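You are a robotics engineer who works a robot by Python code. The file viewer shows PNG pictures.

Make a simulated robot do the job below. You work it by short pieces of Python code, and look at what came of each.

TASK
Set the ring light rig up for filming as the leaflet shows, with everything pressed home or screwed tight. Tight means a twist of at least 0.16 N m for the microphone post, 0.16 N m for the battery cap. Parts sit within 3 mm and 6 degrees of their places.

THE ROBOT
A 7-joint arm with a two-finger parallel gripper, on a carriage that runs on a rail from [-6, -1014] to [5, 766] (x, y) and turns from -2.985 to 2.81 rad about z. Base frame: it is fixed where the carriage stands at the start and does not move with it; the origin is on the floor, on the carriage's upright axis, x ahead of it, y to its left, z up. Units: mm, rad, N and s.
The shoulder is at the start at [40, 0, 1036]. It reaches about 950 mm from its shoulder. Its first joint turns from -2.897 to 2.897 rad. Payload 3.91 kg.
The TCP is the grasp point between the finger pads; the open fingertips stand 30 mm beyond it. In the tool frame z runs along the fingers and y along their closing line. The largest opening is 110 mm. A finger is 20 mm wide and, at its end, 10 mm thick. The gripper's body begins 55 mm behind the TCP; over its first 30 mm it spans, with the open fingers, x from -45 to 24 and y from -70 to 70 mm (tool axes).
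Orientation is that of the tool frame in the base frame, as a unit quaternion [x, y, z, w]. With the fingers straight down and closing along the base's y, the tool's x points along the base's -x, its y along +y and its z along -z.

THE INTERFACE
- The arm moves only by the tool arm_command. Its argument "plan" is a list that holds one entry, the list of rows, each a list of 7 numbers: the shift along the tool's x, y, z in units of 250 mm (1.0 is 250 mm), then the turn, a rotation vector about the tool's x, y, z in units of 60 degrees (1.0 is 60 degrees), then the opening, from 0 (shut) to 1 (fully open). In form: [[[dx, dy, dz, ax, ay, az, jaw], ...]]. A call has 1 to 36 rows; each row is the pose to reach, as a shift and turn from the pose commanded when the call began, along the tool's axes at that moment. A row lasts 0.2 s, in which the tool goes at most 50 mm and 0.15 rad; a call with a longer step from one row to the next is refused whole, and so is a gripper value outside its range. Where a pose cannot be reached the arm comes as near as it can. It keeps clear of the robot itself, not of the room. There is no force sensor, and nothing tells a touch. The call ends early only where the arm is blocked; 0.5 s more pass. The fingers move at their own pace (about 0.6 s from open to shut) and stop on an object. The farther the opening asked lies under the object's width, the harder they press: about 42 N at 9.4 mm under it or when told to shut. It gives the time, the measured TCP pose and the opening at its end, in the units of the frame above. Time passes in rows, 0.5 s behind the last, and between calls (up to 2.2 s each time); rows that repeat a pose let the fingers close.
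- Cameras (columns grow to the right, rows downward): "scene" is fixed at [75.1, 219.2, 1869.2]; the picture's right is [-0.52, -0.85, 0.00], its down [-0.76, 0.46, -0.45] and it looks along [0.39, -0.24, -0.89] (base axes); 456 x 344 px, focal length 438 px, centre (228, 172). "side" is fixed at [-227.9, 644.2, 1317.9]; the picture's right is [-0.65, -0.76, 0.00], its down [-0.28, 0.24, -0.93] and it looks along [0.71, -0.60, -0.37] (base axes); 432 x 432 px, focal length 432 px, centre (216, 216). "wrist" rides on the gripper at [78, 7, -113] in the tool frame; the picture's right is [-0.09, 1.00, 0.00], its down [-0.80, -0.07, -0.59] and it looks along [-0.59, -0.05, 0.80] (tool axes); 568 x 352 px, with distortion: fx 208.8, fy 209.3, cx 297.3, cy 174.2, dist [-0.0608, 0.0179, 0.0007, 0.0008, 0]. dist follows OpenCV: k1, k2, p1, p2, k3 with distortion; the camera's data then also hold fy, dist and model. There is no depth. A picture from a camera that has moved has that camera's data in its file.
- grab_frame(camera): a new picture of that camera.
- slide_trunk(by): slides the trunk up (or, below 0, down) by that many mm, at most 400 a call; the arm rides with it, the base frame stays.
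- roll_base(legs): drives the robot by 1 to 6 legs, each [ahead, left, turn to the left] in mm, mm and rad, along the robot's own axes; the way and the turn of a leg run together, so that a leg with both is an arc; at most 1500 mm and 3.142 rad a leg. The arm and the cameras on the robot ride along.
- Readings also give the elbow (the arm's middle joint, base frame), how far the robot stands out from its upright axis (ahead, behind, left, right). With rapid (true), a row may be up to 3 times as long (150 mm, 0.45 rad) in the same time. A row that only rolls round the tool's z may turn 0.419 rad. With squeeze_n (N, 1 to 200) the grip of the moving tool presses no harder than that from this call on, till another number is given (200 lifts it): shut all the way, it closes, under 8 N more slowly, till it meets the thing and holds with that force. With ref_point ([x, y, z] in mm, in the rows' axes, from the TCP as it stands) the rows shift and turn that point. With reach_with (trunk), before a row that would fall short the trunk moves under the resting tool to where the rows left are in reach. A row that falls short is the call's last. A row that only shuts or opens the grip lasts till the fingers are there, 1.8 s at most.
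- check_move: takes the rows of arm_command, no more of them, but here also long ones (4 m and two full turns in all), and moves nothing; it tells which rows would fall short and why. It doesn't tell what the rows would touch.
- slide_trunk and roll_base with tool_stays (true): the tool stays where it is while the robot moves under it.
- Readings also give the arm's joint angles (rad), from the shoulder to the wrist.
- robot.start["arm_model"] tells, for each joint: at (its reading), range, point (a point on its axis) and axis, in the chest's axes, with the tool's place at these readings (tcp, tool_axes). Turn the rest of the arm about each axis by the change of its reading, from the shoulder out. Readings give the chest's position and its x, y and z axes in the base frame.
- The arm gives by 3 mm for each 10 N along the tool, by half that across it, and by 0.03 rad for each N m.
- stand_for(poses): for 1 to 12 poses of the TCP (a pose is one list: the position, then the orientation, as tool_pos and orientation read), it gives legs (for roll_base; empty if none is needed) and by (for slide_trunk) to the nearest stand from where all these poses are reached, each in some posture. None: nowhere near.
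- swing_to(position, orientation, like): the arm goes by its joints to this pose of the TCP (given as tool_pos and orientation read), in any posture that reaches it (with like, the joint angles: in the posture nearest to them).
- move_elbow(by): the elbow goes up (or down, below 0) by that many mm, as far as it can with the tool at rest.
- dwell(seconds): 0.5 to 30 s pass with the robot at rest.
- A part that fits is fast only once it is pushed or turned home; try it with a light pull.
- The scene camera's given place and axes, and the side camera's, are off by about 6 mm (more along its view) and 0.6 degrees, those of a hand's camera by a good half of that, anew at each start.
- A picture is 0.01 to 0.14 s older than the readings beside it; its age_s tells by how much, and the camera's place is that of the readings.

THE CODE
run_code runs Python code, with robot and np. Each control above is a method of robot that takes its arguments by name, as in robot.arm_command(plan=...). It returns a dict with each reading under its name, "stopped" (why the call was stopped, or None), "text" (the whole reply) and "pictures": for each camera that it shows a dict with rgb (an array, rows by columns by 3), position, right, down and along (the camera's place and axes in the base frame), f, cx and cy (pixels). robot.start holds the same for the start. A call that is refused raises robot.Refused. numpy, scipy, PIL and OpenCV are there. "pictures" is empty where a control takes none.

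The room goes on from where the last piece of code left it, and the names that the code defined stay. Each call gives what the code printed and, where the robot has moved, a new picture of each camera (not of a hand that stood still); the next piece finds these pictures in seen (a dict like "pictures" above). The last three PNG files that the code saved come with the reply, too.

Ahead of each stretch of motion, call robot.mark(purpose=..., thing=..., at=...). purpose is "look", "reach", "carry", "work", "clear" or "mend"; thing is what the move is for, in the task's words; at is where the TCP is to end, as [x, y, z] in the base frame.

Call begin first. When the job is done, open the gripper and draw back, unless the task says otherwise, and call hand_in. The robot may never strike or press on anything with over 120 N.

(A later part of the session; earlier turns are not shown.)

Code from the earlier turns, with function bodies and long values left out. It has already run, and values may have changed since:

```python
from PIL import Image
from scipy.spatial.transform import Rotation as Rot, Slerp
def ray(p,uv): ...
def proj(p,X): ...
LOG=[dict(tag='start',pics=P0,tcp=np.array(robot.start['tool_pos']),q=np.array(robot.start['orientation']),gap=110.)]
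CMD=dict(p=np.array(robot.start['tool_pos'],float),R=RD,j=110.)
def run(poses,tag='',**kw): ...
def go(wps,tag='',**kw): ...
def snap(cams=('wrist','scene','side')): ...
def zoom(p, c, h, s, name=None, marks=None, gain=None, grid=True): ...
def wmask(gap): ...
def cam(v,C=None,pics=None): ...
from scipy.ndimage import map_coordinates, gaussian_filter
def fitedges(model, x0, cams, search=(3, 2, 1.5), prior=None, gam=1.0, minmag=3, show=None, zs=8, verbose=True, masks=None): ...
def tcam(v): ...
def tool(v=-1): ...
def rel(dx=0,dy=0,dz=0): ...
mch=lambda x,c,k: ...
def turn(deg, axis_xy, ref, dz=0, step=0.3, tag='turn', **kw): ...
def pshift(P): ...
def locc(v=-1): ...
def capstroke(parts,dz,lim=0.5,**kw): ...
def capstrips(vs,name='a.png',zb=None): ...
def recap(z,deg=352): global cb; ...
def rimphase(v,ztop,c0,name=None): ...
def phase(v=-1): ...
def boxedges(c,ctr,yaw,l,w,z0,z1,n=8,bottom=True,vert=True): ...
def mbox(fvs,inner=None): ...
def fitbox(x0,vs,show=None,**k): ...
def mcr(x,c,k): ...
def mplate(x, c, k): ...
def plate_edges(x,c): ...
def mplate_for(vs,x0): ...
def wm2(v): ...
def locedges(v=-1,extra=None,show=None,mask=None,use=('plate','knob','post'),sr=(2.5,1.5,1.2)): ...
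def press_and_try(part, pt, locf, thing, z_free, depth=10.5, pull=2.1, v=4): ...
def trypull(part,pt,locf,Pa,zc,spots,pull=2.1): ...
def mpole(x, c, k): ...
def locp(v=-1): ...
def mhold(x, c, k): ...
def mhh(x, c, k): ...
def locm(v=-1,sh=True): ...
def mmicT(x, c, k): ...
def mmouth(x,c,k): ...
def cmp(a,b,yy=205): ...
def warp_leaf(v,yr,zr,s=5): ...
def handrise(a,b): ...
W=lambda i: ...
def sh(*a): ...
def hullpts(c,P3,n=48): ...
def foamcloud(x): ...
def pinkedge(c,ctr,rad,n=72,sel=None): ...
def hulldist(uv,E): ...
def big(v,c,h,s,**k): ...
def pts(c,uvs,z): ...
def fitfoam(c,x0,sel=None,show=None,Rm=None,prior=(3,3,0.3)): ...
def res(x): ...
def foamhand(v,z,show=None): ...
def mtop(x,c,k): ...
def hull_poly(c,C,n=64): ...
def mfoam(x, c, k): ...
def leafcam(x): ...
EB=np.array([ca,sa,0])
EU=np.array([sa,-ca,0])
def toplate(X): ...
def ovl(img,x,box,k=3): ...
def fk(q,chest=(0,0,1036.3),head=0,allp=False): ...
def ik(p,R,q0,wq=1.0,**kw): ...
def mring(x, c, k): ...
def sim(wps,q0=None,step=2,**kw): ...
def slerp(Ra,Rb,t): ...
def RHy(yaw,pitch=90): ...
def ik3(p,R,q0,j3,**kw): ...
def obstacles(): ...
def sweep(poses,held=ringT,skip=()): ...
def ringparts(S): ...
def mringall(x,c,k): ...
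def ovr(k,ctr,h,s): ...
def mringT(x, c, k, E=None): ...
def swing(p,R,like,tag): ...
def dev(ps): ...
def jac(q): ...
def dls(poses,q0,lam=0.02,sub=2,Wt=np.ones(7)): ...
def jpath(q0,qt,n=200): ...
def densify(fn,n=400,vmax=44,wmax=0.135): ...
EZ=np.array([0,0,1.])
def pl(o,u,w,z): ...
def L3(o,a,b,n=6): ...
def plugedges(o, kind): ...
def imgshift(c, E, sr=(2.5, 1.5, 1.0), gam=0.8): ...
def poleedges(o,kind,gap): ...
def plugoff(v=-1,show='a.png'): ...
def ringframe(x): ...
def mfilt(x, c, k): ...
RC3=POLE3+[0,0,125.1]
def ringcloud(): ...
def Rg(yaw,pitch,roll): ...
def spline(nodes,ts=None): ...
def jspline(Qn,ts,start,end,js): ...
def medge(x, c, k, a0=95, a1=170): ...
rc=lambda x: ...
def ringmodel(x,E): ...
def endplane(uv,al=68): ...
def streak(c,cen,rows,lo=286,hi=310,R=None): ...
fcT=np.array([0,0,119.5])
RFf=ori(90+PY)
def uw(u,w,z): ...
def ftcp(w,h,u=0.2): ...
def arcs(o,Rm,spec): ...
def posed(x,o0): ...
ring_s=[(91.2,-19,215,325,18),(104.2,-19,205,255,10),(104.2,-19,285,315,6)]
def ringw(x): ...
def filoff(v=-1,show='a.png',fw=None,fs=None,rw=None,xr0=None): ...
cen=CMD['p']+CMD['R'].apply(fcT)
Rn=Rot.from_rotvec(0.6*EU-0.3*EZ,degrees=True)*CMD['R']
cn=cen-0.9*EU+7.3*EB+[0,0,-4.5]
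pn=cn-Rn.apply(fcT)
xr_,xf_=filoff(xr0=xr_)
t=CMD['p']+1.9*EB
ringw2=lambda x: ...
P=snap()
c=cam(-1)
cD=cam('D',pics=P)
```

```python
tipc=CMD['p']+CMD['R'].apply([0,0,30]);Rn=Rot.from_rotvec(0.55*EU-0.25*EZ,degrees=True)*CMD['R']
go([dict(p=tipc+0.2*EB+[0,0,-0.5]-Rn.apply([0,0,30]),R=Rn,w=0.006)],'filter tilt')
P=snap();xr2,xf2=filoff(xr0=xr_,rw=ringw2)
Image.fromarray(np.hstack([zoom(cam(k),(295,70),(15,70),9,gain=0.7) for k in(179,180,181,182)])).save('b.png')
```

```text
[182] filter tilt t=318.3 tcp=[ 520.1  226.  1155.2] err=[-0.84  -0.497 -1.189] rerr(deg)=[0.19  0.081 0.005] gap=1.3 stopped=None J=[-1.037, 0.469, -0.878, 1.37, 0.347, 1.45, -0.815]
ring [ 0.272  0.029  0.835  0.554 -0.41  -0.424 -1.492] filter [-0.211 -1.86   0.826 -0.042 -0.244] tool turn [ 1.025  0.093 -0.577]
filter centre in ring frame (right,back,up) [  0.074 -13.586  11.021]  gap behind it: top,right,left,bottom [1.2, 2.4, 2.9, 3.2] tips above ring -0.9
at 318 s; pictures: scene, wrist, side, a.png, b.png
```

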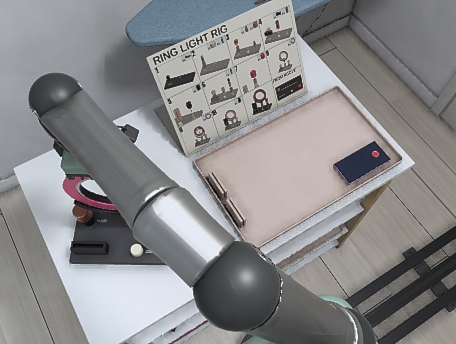

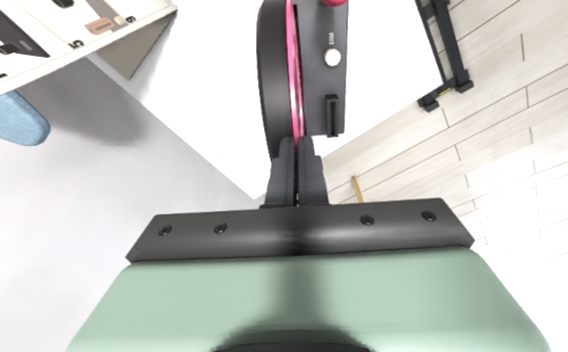

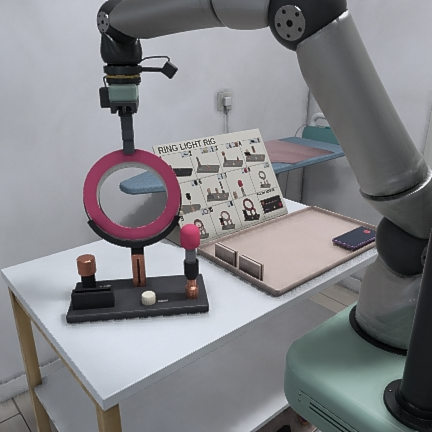

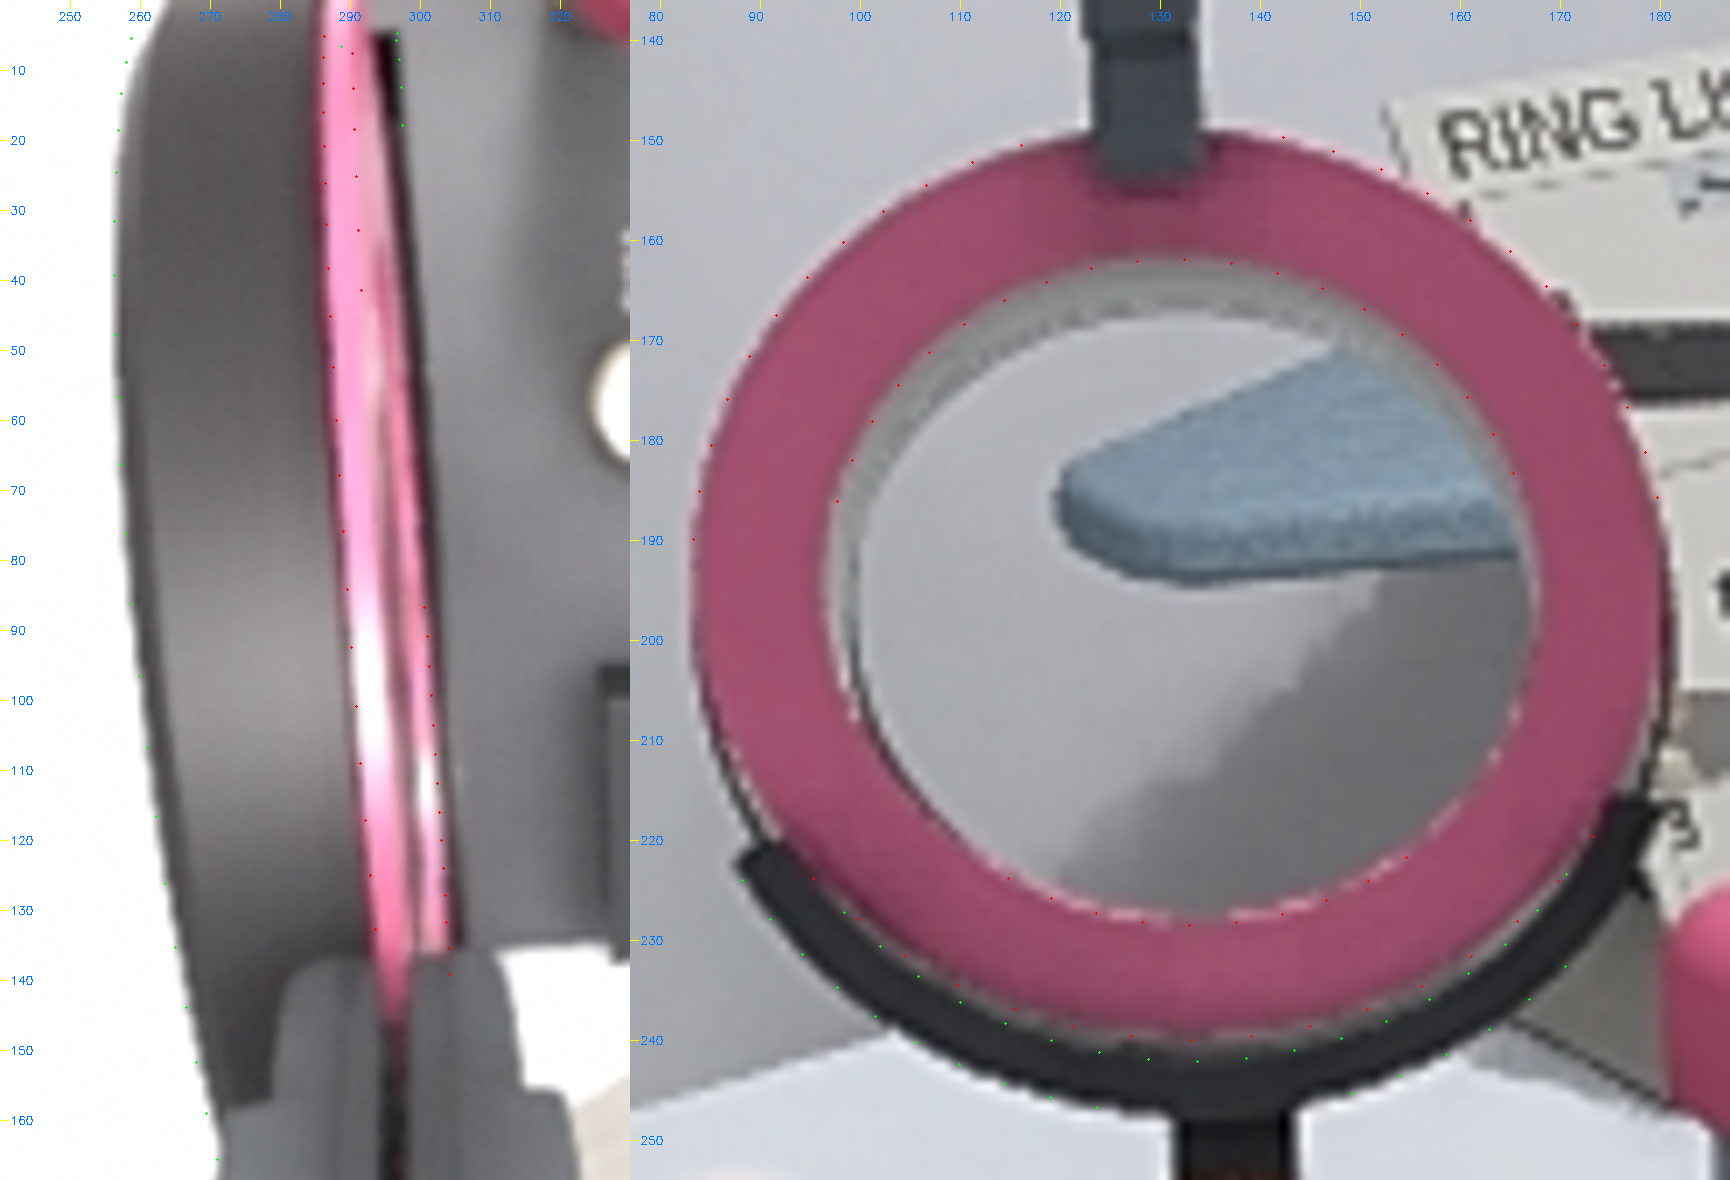

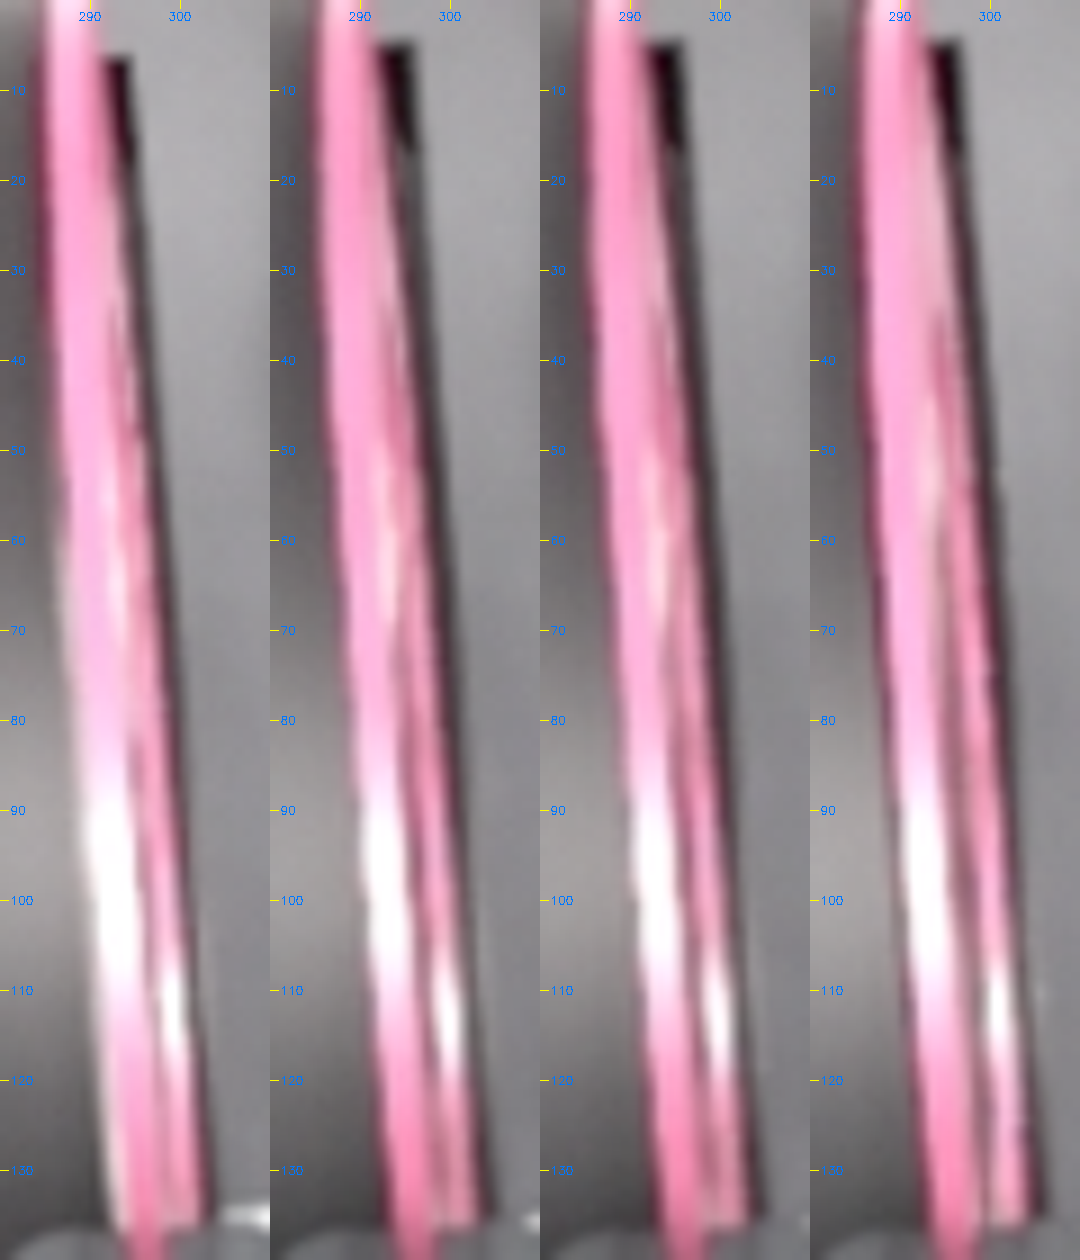

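```python
robot.mark(purpose='clear',thing='filter',at=[float(a) for a in CMD['p']])
p=CMD['p']+0.6*EB+[0,0,0.8]
run([(p,CMD['R'],9),(p,CMD['R'],9)],'filter release')
P=snap()
cD=cam('D',pics=P)
Image.fromarray(np.hstack([zoom(cam(-1),(285,95),(45,90),6,gain=0.8),zoom(cD,(132,195),(55,60),9,gain=0.8)])).save('a.png')
```

```text
[183] filter release t=318.9 tcp=[ 523.6  226.8 1158.5] err=[2.154 0.625 1.311] rerr(deg)=[0.346 0.035 0.007] gap=8.5 stopped=None J=[-1.031, 0.471, -0.876, 1.363, 0.349, 1.456, -0.819]
at 319 s; pictures: scene, wrist, side, a.png
```

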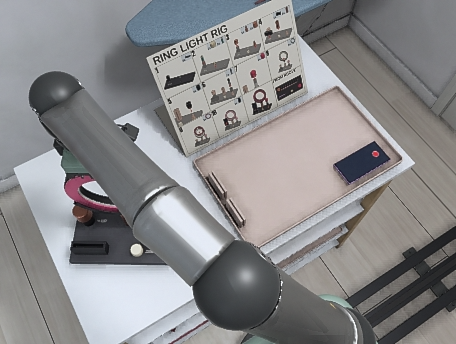

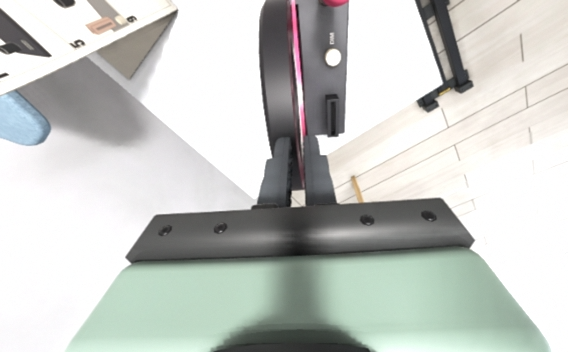

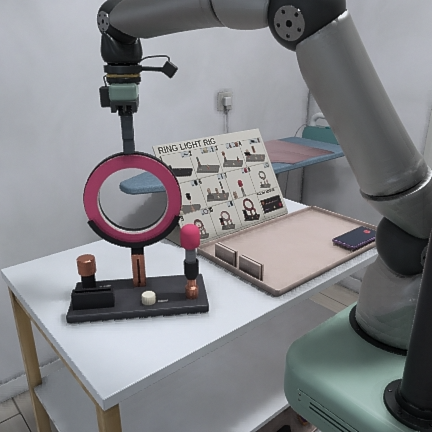

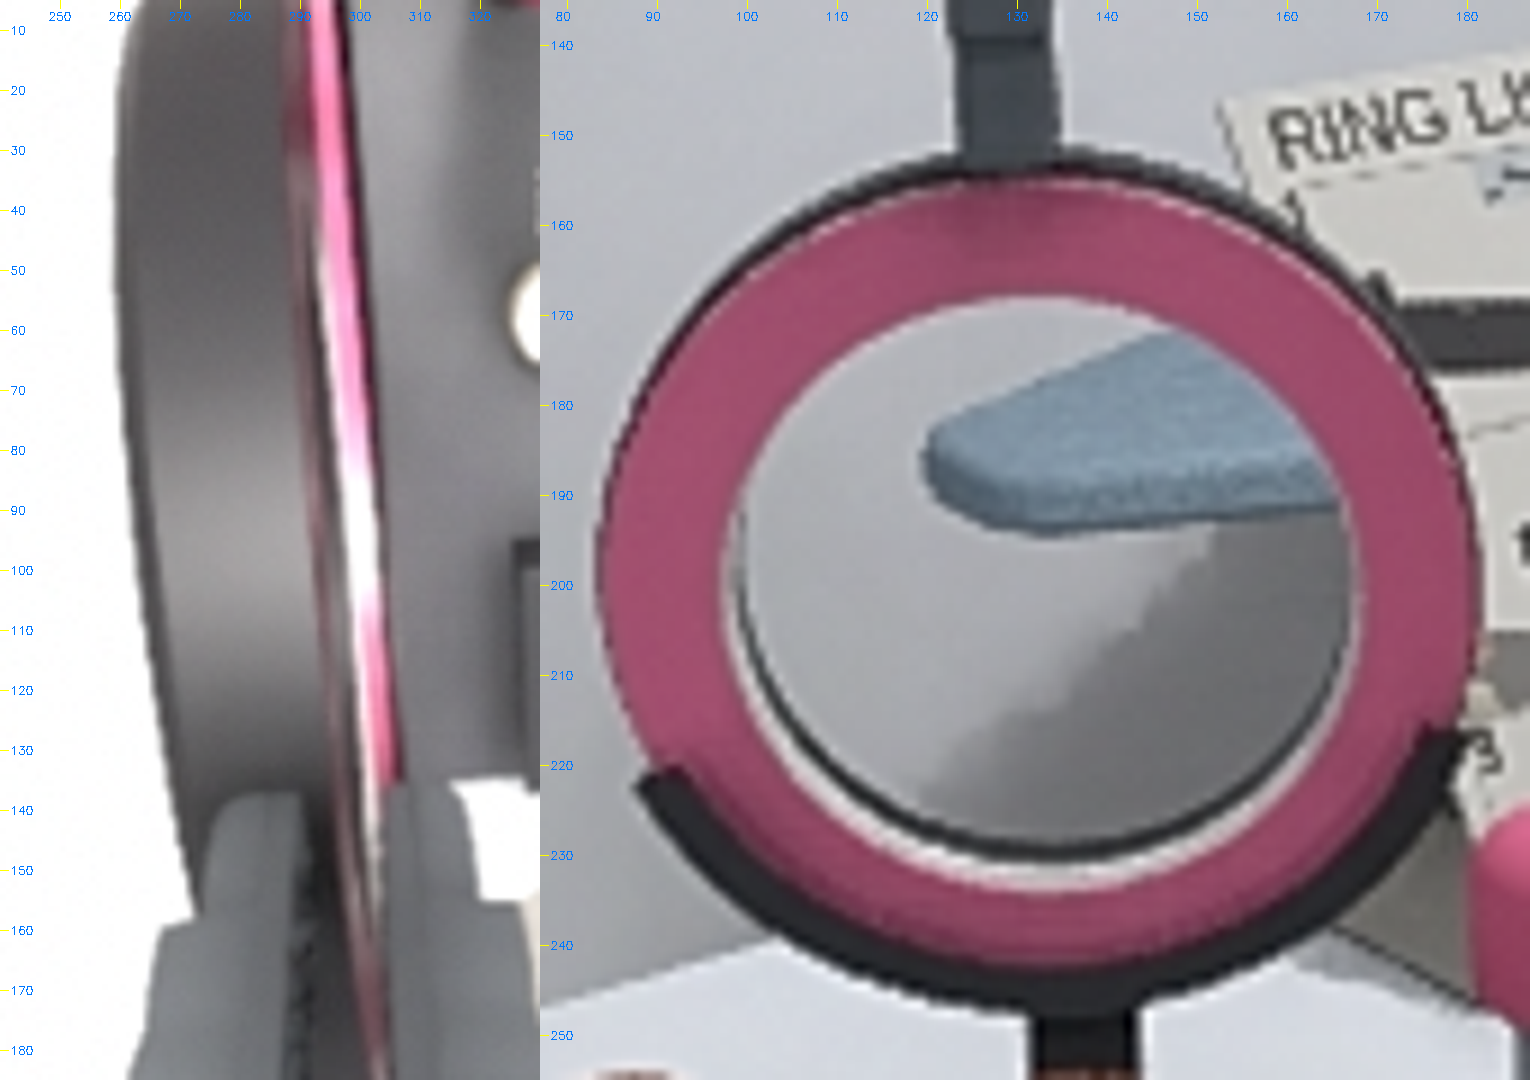

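```python
def filseat(v=-1,show='a.png',xr0=None,xf0=None):
    if v<0:v+=len(LOG)
    c=cam(v);cD=cam('D',pics=LOG[v]['pics']);m=wmask(LOG[v]['gap'])
    rw=lambda x:[(100.3,9.9+0.98,20,110,24),(100.3,-9.5,40,88,16)];rs=ring_s+[(100.3,9.9,25,75,10),(100.3,9.9,105,150,10),(69.8,-9.9,235,305,12)]
    xr_=fitedges(lambda x,c,k:arcs(*posed(x,RC3),[rw(x),rs][k]),xr0 if xr0 is not None else [0.3,-0.3,0.9,0.5,-0.4],[c,cD],prior=[1.5,2,.5,.25,.5],search=(2,1.5,1),masks=[m,None],verbose=False,gam=0.8)
    fw=[(98,-1.5,20,78,20),(98,1.5,20,42,7),(98,1.5,72,82,5)];fs=[(98,1.5,30,78,12),(98,1.5,105,150,12),(72,-1.5,30,150,20),(72,0.5,225,315,14)]
    xf_=fitedges(lambda x,c,k:arcs(*posed(x,RC3),[fw,fs][k]),xf0 if xf0 is not None else [0.3,-14.5,-0.5,1.5,-0.4],[c,cD],prior=[2,2,2,1,.5],search=(2,1.5,1),masks=[m,None],verbose=False,gam=0.8)
    orr,Rr=posed(xr_,RC3);of,Rf_=posed(xf_,RC3)
    q=lambda a,r=98:Rr.inv().apply(of+Rf_.apply([r*np.cos(np.radians(a)),0,r*np.sin(np.radians(a))])-orr)
    print('ring',xr_,'filter',xf_);print('filter centre in ring frame (right,back,up)',Rr.inv().apply(of-orr),' gap behind it: top,right,left,bottom',[float(round(-9.9-q(a)[1]-1.5,1)) for a in(90,-22,202,270)])
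    a=zoom(c,(285,85),(45,85),7,gain=0.8,marks=[np.vstack([proj(c,l) for l in arcs(orr,Rr,rw(xr_))]),np.vstack([proj(c,l) for l in arcs(of,Rf_,fw)])])
    b=zoom(cD,(132,195),(55,59),10,gain=0.8,marks=[np.vstack([proj(cD,l) for l in arcs(orr,Rr,rs)]),np.vstack([proj(cD,l) for l in arcs(of,Rf_,fs)])])
    Image.fromarray(np.hstack([a[:1180],b])).save(show);return xr_,xf_
xr3,xf3=filseat()
Image.fromarray(np.hstack([zoom(cam(-1),(295,25),(16,25),20,gain=0.7),zoom(cam(-1),(298,125),(16,25),20,gain=0.7)])).save('b.png')
```

```text
ring [ 0.088  1.404 -0.156  1.004 -0.884] filter [  0.94  -14.937   0.389   0.985  -0.034]
filter centre in ring frame (right,back,up) [  1.104 -16.315   0.831]  gap behind it: top,right,left,bottom [4.9, 3.6, 6.3, 4.9]
at 319 s; pictures: a.png, b.png
```

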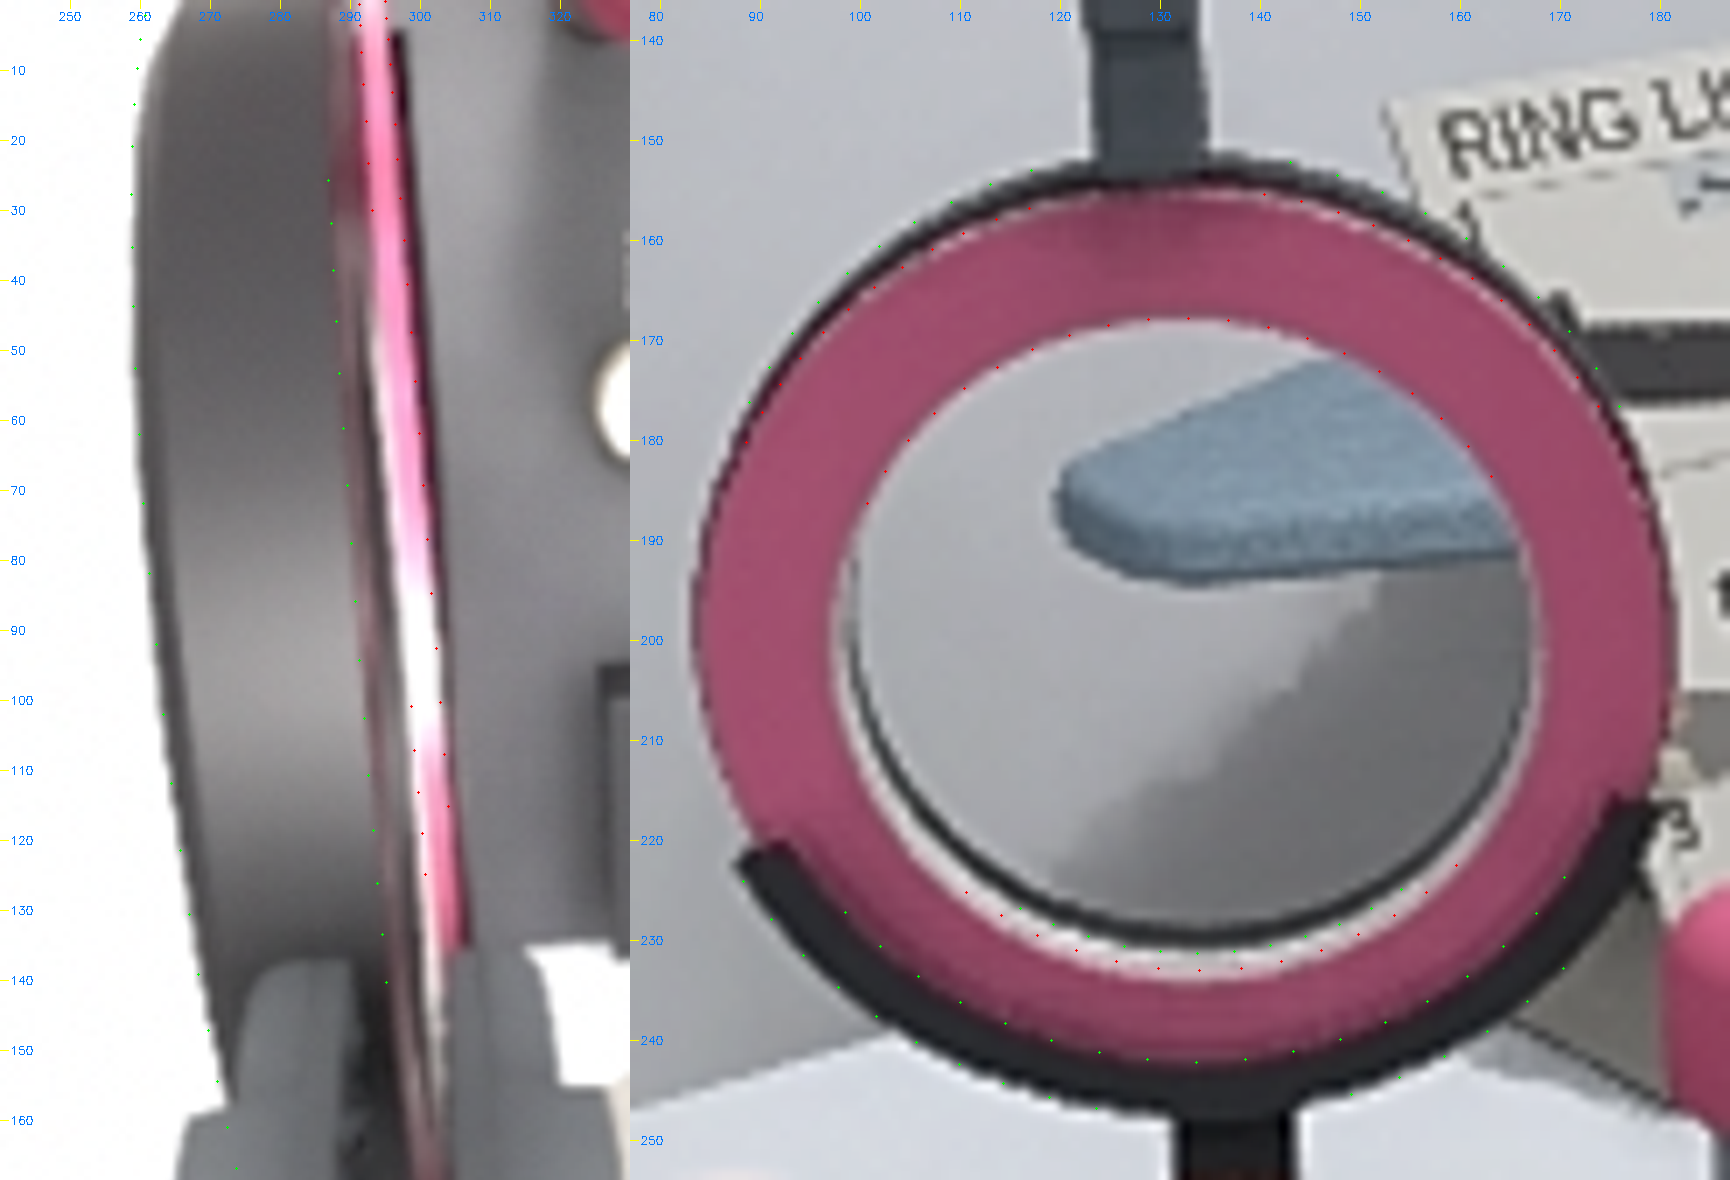

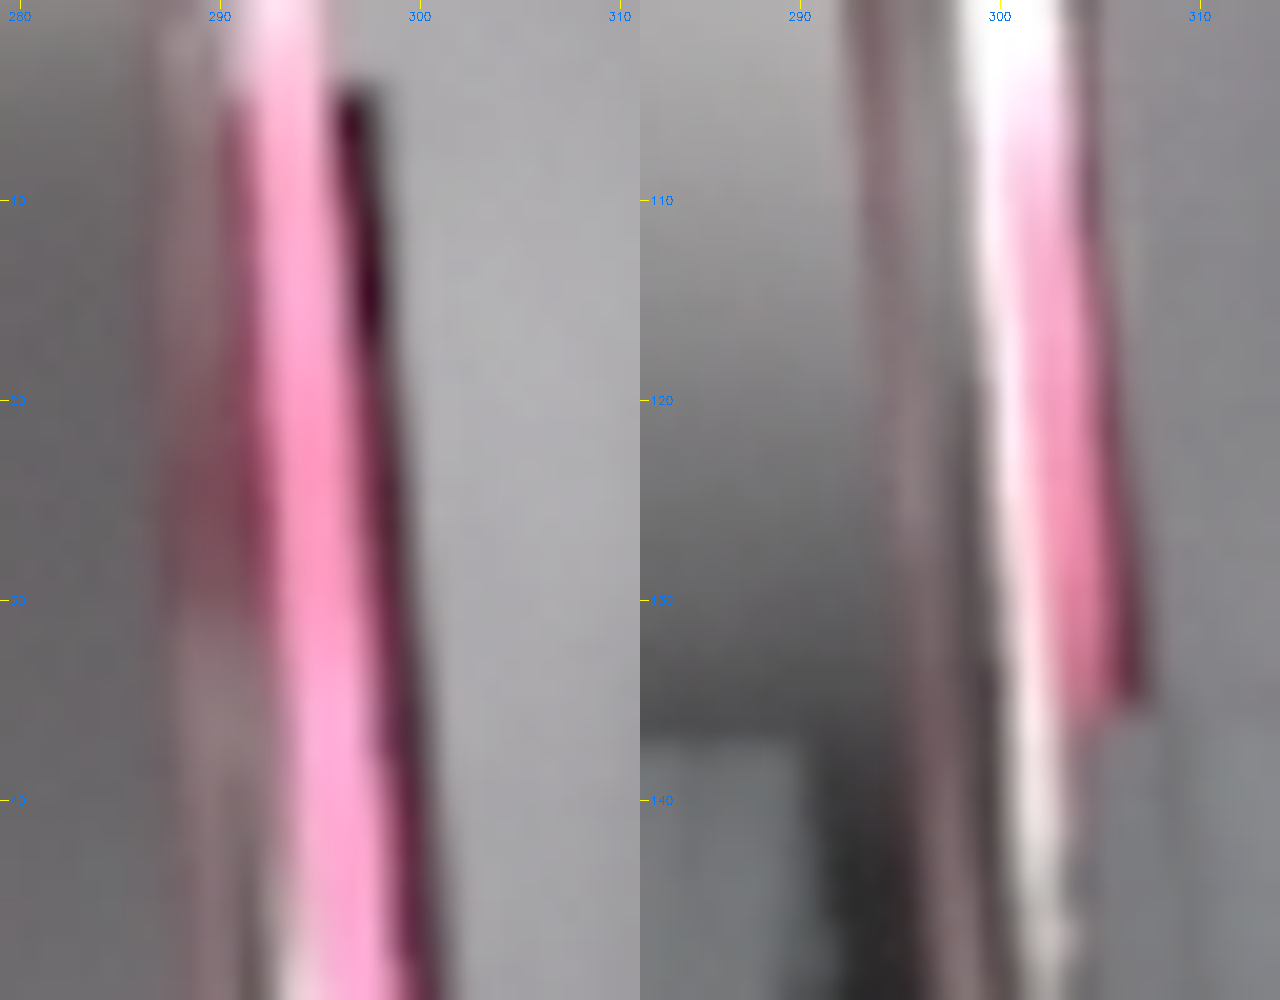

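```python
def edge_y(c,row,ulo,uhi,r=100.4,zc=None,xc=0,sign=None):
    # tool y of the strongest edge in this row, on the ring's rim
    g=gaussian_filter(c['rgb'].astype(float).mean(2),0.5)[row-2:row+3].mean(0);us=np.arange(ulo,uhi,0.1);f=np.interp(us,np.arange(568)+.5,g);d=np.gradient(f);u=us[np.argmax(abs(d) if sign is None else sign*d)]
    o_,d_=ray(c,(u,row+.5));oo=(o_-[xc,0,zc])[[0,2]];dd=d_[[0,2]];b=oo@dd/(dd@dd);X=o_+d_*(-b-np.sqrt(b*b-(oo@oo-r*r)/(dd@dd)));return round(u,1),X.round(1)
p,R=tool(-1);rcT=R.inv().apply(RC3+[0,0,0.6]-p);print('ring centre in tool',rcT)
for row in (100,115,130):
    c=tcam(183);print(row,'back',edge_y(c,row,255,275,zc=rcT[2],xc=rcT[0]),'front',edge_y(c,row,288,296,zc=rcT[2],xc=rcT[0],sign=-1))
orr,Rr=posed(xr3,RC3);ft=orr+Rr.apply([0,-9.7,100.4]);print('face top in tool',R.inv().apply(ft-p))
```

```text
ring centre in tool [  1.76   -9.902 132.502]
100 back (np.float64(263.0), array([ 35.7, -21.8,  38. ])) front (np.float64(291.8), array([34.1, -1.5, 37.4]))
115 back (np.float64(265.0), array([ 25.8, -21.7,  35. ])) front (np.float64(292.6), array([24.2, -1.8, 34.6]))
130 back (np.float64(267.0), array([ 15. , -21.8,  33. ])) front (np.float64(288.0), array([13.7, -6.2, 32.8]))
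face top in tool [ 1.464 -1.452 32.894]
at 319 s; pictures: none, as the robot has not moved
```

```python
robot.mark(purpose='work',thing='filter',at=[float(a) for a in CMD['p']+13*EB+[0,0,-10]])
p,R=tool(-1);RFv=Rot.from_rotvec(0.4*EU-0.4*EZ,degrees=True)*RFf
tipn=p+R.apply([0,0,30])+13.2*EB+[0,0,-11]+1.2*EU
t=tipn-RFv.apply([0,0,30])
go([dict(p=[*((t+CMD['p'])/2)[:2],CMD['p'][2]+4],R=RFv,j=40,v=5,b=3),dict(p=[*t[:2],CMD['p'][2]+3],j=52,v=4,b=2),dict(p=t,v=4.5,hold=1)],'straddle')
P=snap();v=len(LOG)-1
def faceT(v):
    p,R=tool(v);rcT=R.inv().apply(RC3+[0,0,0.6]-p);c=tcam(v);out=[]
    for row in (70,85,100,115,128):
        a=np.radians(np.arange(20,100.));uv=proj(c,np.c_[rcT[0]+100.4*np.cos(a),0*a+rcT[1]-11.2,rcT[2]-100.4*np.sin(a)]);u0=np.interp(row,uv[:,1],uv[:,0])
        out.append(edge_y(c,row,u0-5,u0+5,zc=rcT[2],xc=rcT[0],sign=-1)[1])
    out=np.array(out);k=np.polyfit(out[:,0],out[:,1],1);print('ring centre',rcT,'back edge y',out[:,1],'face y at top ~',round(out[-2:,1].mean()+20.2,2),'ring top below TCP',round(rcT[2]-100.4,1));return out[-2:,1].mean()+20.2
fy=faceT(v)
zoom(P['wrist'],(297,115),(60,85),7,'a.png',gain=0.7)
```

```text
[184] straddle t=320.5 tcp=[ 534.1  218.1 1145.6] err=[ 0.888 -0.31  -0.833] rerr(deg)=[ 0.134 -0.231 -0.246] gap=51.7 stopped=None J=[-0.984, 0.496, -0.859, 1.358, 0.368, 1.445, -0.85]
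ring centre [ -0.384   3.236 120.644] back edge y [-8.5 -8.8 -8.3 -8.5 -8. ] face y at top ~ 11.95 ring top below TCP 20.2
at 321 s; pictures: scene, wrist, side, a.png
```

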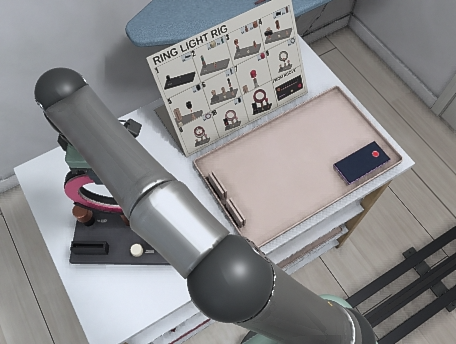

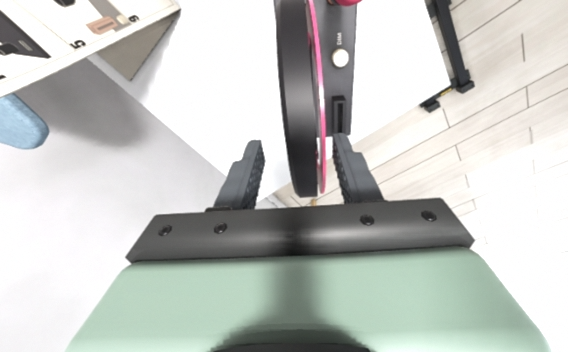

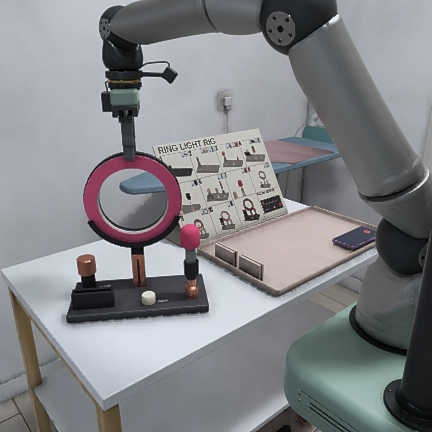

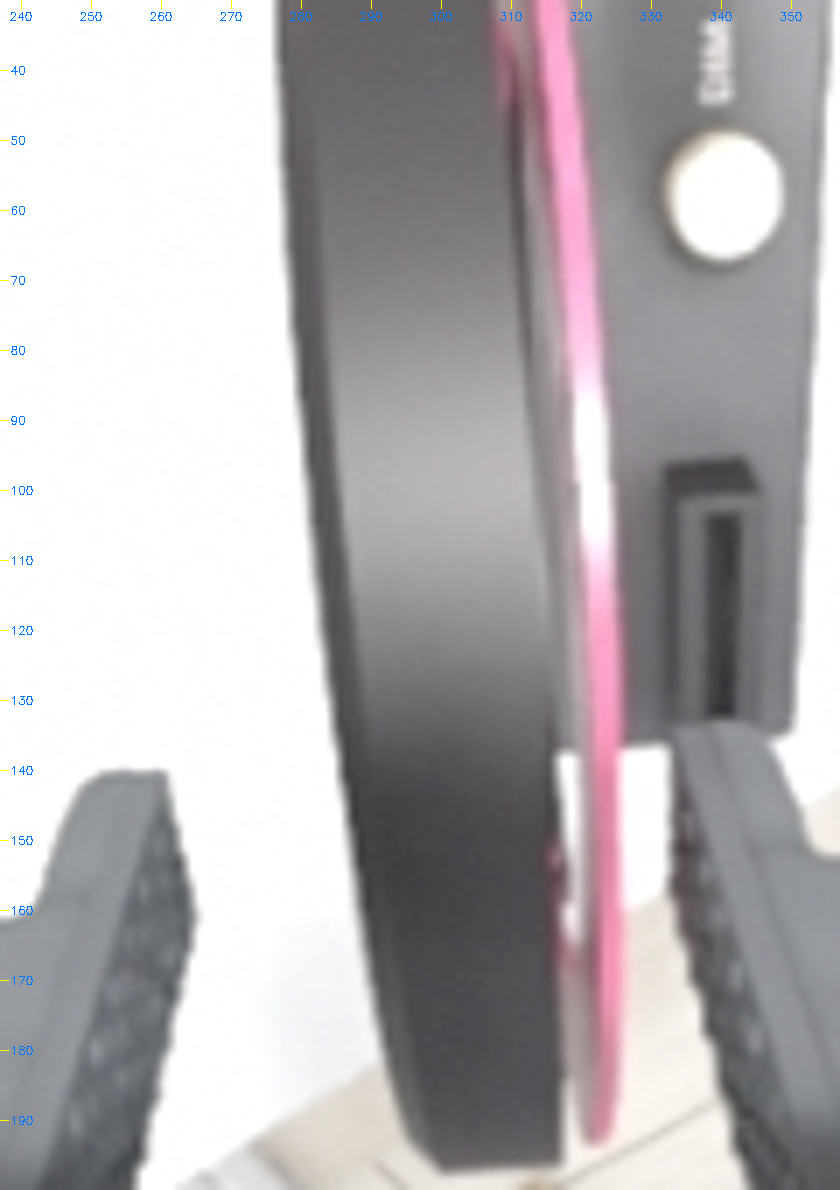

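```python
c=tcam(184);p,R=tool(184);rcT=R.inv().apply(RC3+[0,0,0.6]-p)
for row in (141,144,147,180,188):
    print(row,'ring back',edge_y(c,row,280,300,zc=rcT[2],xc=rcT[0],sign=-1),'ring front',edge_y(c,row,313,319,zc=rcT[2],xc=rcT[0],sign=1),'filter front',edge_y(c,row,323.5,329,r=98,zc=rcT[2]+1,xc=rcT[0],sign=1))
for row in (95,100,105): print(row,'filter rim',edge_y(c,row,316,321,r=98,zc=rcT[2]+1,xc=rcT[0],sign=1),edge_y(c,row,321,328,r=98,zc=rcT[2]+1,xc=rcT[0],sign=-1))
# heights of the two tops from their far silhouettes
for nm,uv in(('ring',(308,197)),('filter',(322.5,193.3))):
    o_,d_=ray(c,uv);n=np.array([d_[2],-d_[0]]);n/=np.linalg.norm(n);print(nm,'tangent distance from ring centre',round(abs((o_[[0,2]]-rcT[[0,2]])@n),1))
print('pad',proj(c,np.array([10,25.85,30.])),proj(c,np.array([10,-25.85,30.])))
```

```text
141 ring back (np.float64(286.1), array([10.8, -7.5, 20.9])) ring front (np.float64(316.6), array([ 9.1, 13.9, 20.7])) filter front (np.float64(324.6), array([ 7. , 19.9, 23.9]))
144 ring back (np.float64(285.6), array([ 8.6, -8.1, 20.7])) ring front (np.float64(316.9), array([ 6.8, 14.1, 20.5])) filter front (np.float64(324.6), array([ 4.6, 19.8, 23.8]))
147 ring back (np.float64(285.6), array([ 6.3, -8.3, 20.5])) ring front (np.float64(317.3), array([ 4.5, 14.3, 20.4])) filter front (np.float64(324.6), array([ 2.2, 19.8, 23.7]))
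180 ring back (np.float64(291.6), array([-26.3,  -7.4,  23.6])) ring front (np.float64(316.7), array([-28.5,  13.1,  24.3])) filter front (np.float64(326.1), array([-33.1,  21.4,  29.3]))
188 ring back (np.float64(293.6), array([-38.3,  -7. ,  27.7])) ring front (np.float64(316.8), array([-41. ,  13.2,  28.8])) filter front (np.float64(324.8), array([-47.5,  20.9,  35.7]))
95 filter rim (np.float64(318.7), array([37.7, 17.1, 31.4])) (np.float64(323.6), array([37.5, 20.3, 31.3]))
100 filter rim (np.float64(319.8), array([34.7, 17.6, 30.1])) (np.float64(323.6), array([34.5, 20.2, 30.1]))
105 filter rim (np.float64(319.7), array([31.7, 17.4, 29. ])) (np.float64(324.6), array([31.4, 20.7, 29. ]))
ring tangent distance from ring centre 99.0
filter tangent distance from ring centre 96.1
pad [331.81  133.343] [262.351 138.747]
at 321 s; pictures: none, as the robot has not moved
```

```python
run([(CMD['p'],CMD['R'],43),(CMD['p'],CMD['R'],38),(CMD['p'],CMD['R'],34.6)],'filter nudge')
P=snap();v=len(LOG)-1
def rimT(v,rows=(95,100,105)):
    c=tcam(v);p,R=tool(v);rcT=R.inv().apply(RC3+[0,0,0.6]-p);print('ring centre',rcT)
    for row in rows:
        g=c['rgb'][row].astype(float).mean(1);u=310+np.argmax(g[310:340])+.5
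        print(row,'filter rim',edge_y(c,row,u-5,u,r=98,zc=rcT[2]+1,xc=rcT[0],sign=1),edge_y(c,row,u,u+5,r=98,zc=rcT[2]+1,xc=rcT[0],sign=-1),'ring back',edge_y(c,row,270,295,zc=rcT[2],xc=rcT[0],sign=-1))
rimT(184);rimT(v)
zoom(P['wrist'],(297,115),(60,85),7,'a.png',gain=0.7)
```

```text
[185] filter nudge t=321.5 tcp=[ 534.1  218.3 1145.7] err=[ 0.888 -0.11  -0.733] rerr(deg)=[ 0.134 -0.23  -0.145] gap=34.9 stopped=None J=[-0.984, 0.496, -0.859, 1.358, 0.368, 1.445, -0.85]
ring centre [ -0.384   3.236 120.644]
95 filter rim (np.float64(318.7), array([37.7, 17.1, 31.4])) (np.float64(323.6), array([37.5, 20.3, 31.3])) ring back (np.float64(279.6), array([40.6, -8.7, 29. ]))
100 filter rim (np.float64(320.1), array([34.7, 17.8, 30.1])) (np.float64(323.8), array([34.5, 20.3, 30.1])) ring back (np.float64(280.6), array([37.6, -8.3, 27.7]))
105 filter rim (np.float64(319.6), array([31.7, 17.3, 29. ])) (np.float64(324.6), array([31.4, 20.7, 29. ])) ring back (np.float64(280.6), array([34.7, -8.6, 26.6]))
ring centre [ -0.195   3.106 120.699]
95 filter rim (np.float64(313.6), array([38. , 13.7, 31.4])) (np.float64(318.0), array([37.8, 16.6, 31.3])) ring back (np.float64(279.7), array([40.6, -8.6, 29. ]))
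100 filter rim (np.float64(313.9), array([35. , 13.7, 30.2])) (np.float64(318.6), array([34.8, 16.8, 30.1])) ring back (np.float64(280.9), array([37.6, -8.1, 27.7]))
105 filter rim (np.float64(314.6), array([31.9, 14. , 29.1])) (np.float64(318.6), array([31.7, 16.6, 29.1])) ring back (np.float64(280.8), array([34.7, -8.5, 26.6]))
at 322 s; pictures: scene, wrist, side, a.png
```

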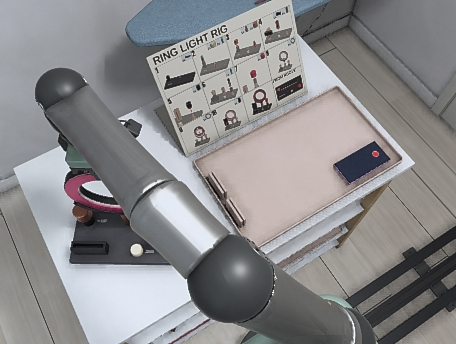

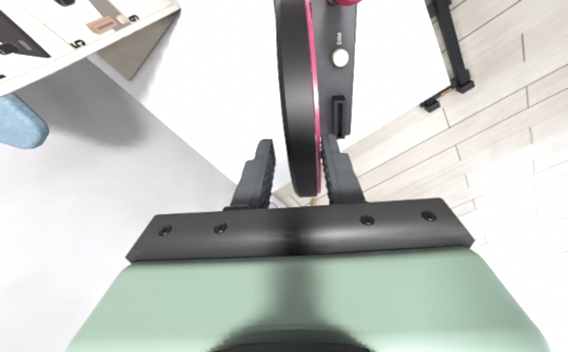

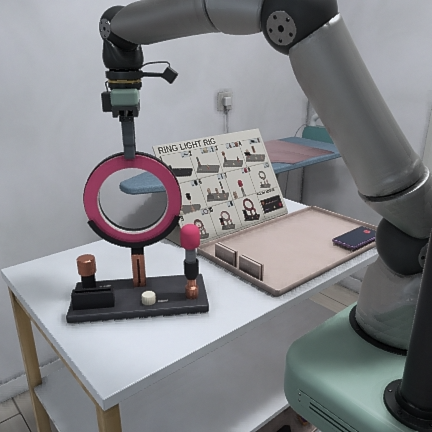

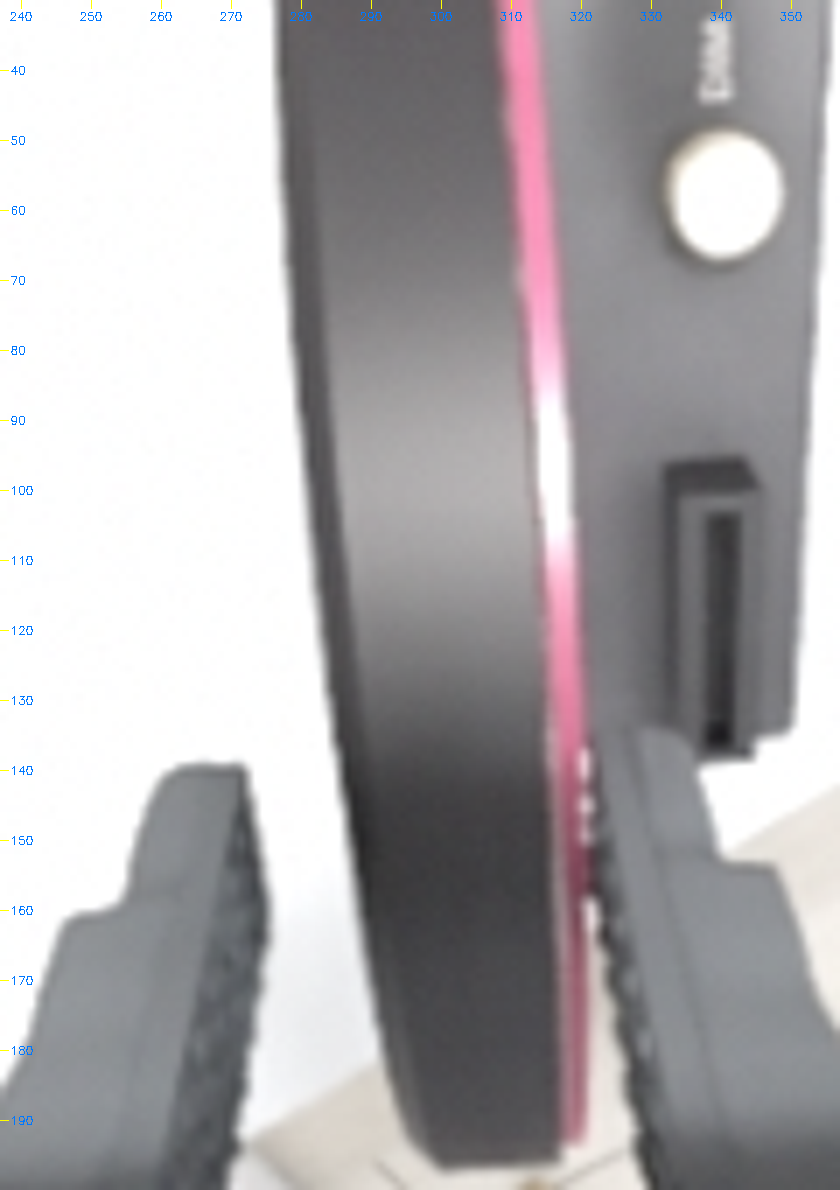

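```python
t=rel(dz=8.5)
run([(rel(dz=4.5),CMD['R'],34.6),(t,CMD['R'],34.6),(t,CMD['R'],29.6)],'over rim')
P=snap();v=len(LOG)-1;rimT(v)
zoom(P['wrist'],(305,140),(35,40),14,'a.png',gain=0.7)
```

```text
[186] over rim t=322.7 tcp=[ 534.9  219.2 1154.9] err=[ 1.688  0.79  -0.033] rerr(deg)=[ 0.079 -0.13  -0.246] gap=29.6 stopped=None J=[-0.981, 0.494, -0.857, 1.333, 0.365, 1.468, -0.843]
ring centre [  1.137   2.516 129.061]
95 filter rim (np.float64(318.0), array([35.8, 17.1, 38.4])) (np.float64(321.8), array([35.6, 19.8, 38.3])) ring back (np.float64(280.6), array([38.6, -8.7, 35.9]))
100 filter rim (np.float64(317.8), array([32.6, 16.8, 37.3])) (np.float64(322.9), array([32.4, 20.4, 37.2])) ring back (np.float64(281.2), array([35.5, -8.6, 34.7]))
105 filter rim (np.float64(318.6), array([29.4, 17.2, 36.2])) (np.float64(322.8), array([29.1, 20.1, 36.1])) ring back (np.float64(282.0), array([32.4, -8.4, 33.6]))
at 323 s; pictures: scene, wrist, side, a.png
```

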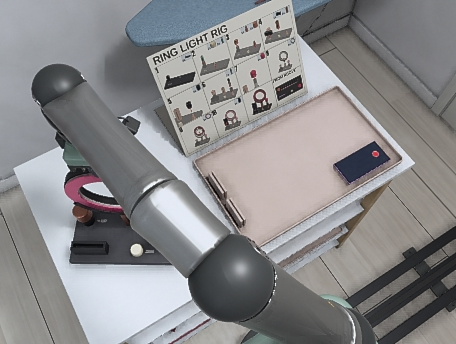

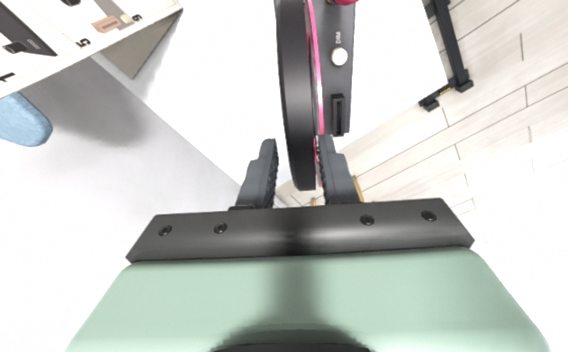

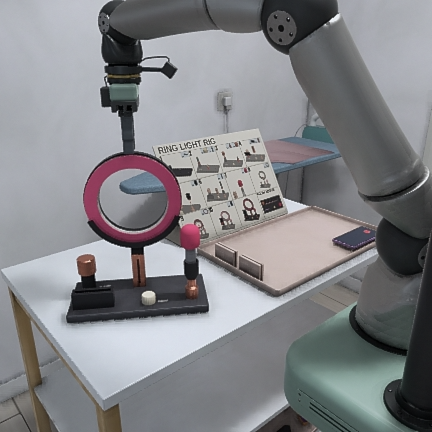

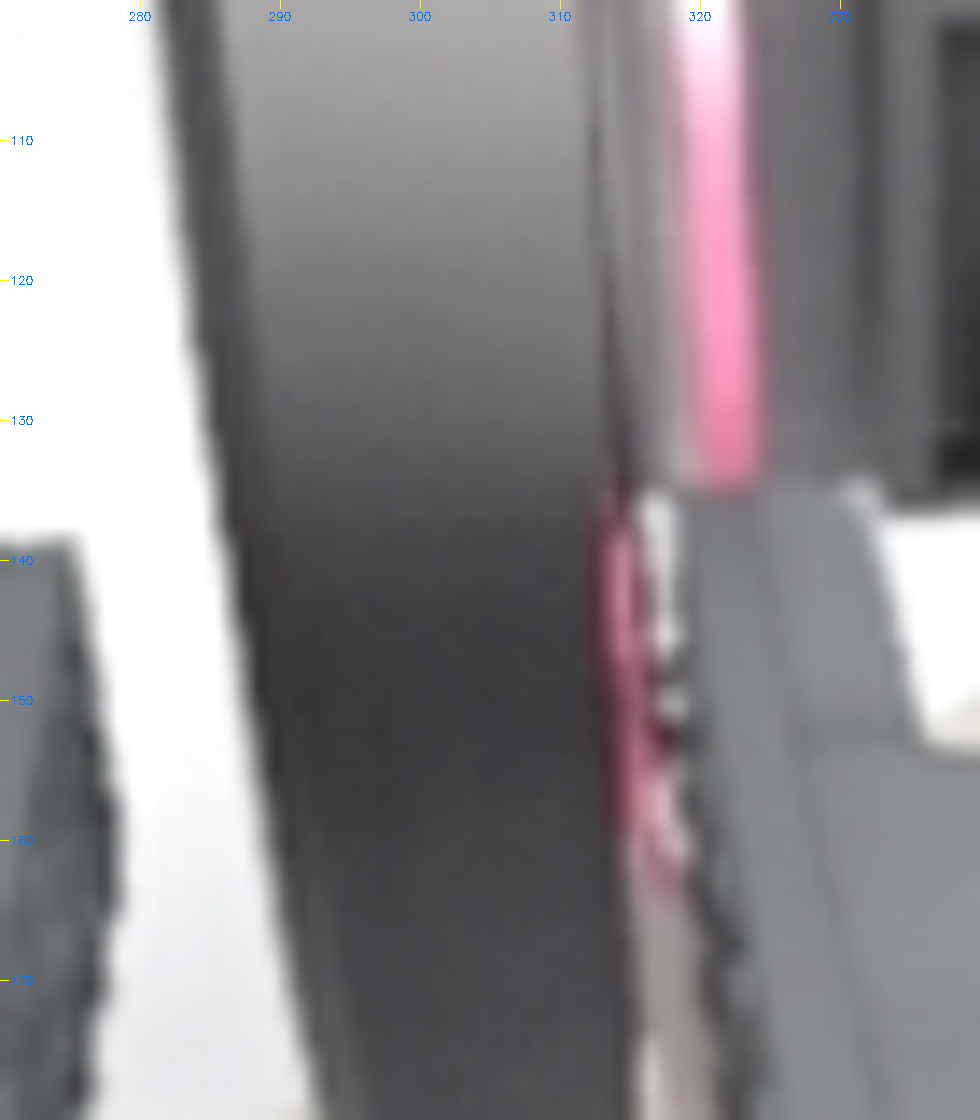

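```python
go([dict(p=rel(dz=-9),v=3,hold=1)],'filter press')
Pa=snap();v=len(LOG)-1;rimT(v)
print('side shift of filter',sh(LOG[186]['pics']['side'],Pa['side'],(132,168),(20,5)),sh(LOG[186]['pics']['side'],Pa['side'],(132,234),(20,3)),'ring',sh(LOG[186]['pics']['side'],Pa['side'],(135,248),(20,5)),'plate',sh(LOG[186]['pics']['side'],Pa['side'],(140,305),(50,18)))
zoom(Pa['wrist'],(305,140),(35,40),14,'a.png',gain=0.7)
```

```text
[187] filter press t=323.6 tcp=[ 532.5  218.6 1149.8] err=[-0.712  0.19   3.867] rerr(deg)=[ 0.39  -0.222 -0.245] gap=29.6 stopped=None J=[-0.977, 0.494, -0.852, 1.346, 0.368, 1.456, -0.846]
ring centre [  0.56    1.801 124.42 ]
95 filter rim (np.float64(317.6), array([36.9, 16.6, 34.4])) (np.float64(322.6), array([36.7, 19.9, 34.3])) ring back (np.float64(279.6), array([39.8, -9. , 32. ]))
100 filter rim (np.float64(317.6), array([33.9, 16.4, 33.3])) (np.float64(323.0), array([33.6, 20.1, 33.2])) ring back (np.float64(280.8), array([36.7, -8.5, 30.8]))
105 filter rim (np.float64(318.6), array([30.7, 16.9, 32.2])) (np.float64(322.6), array([30.5, 19.6, 32.1])) ring back (np.float64(280.7), array([33.7, -8.9, 29.7]))
side shift of filter [-0.005  0.026  0.999] [0.031 0.047 0.999] ring [-0.011  0.015  1.   ] plate [ 0.011 -0.007  1.   ]
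at 324 s; pictures: scene, wrist, side, a.png
```

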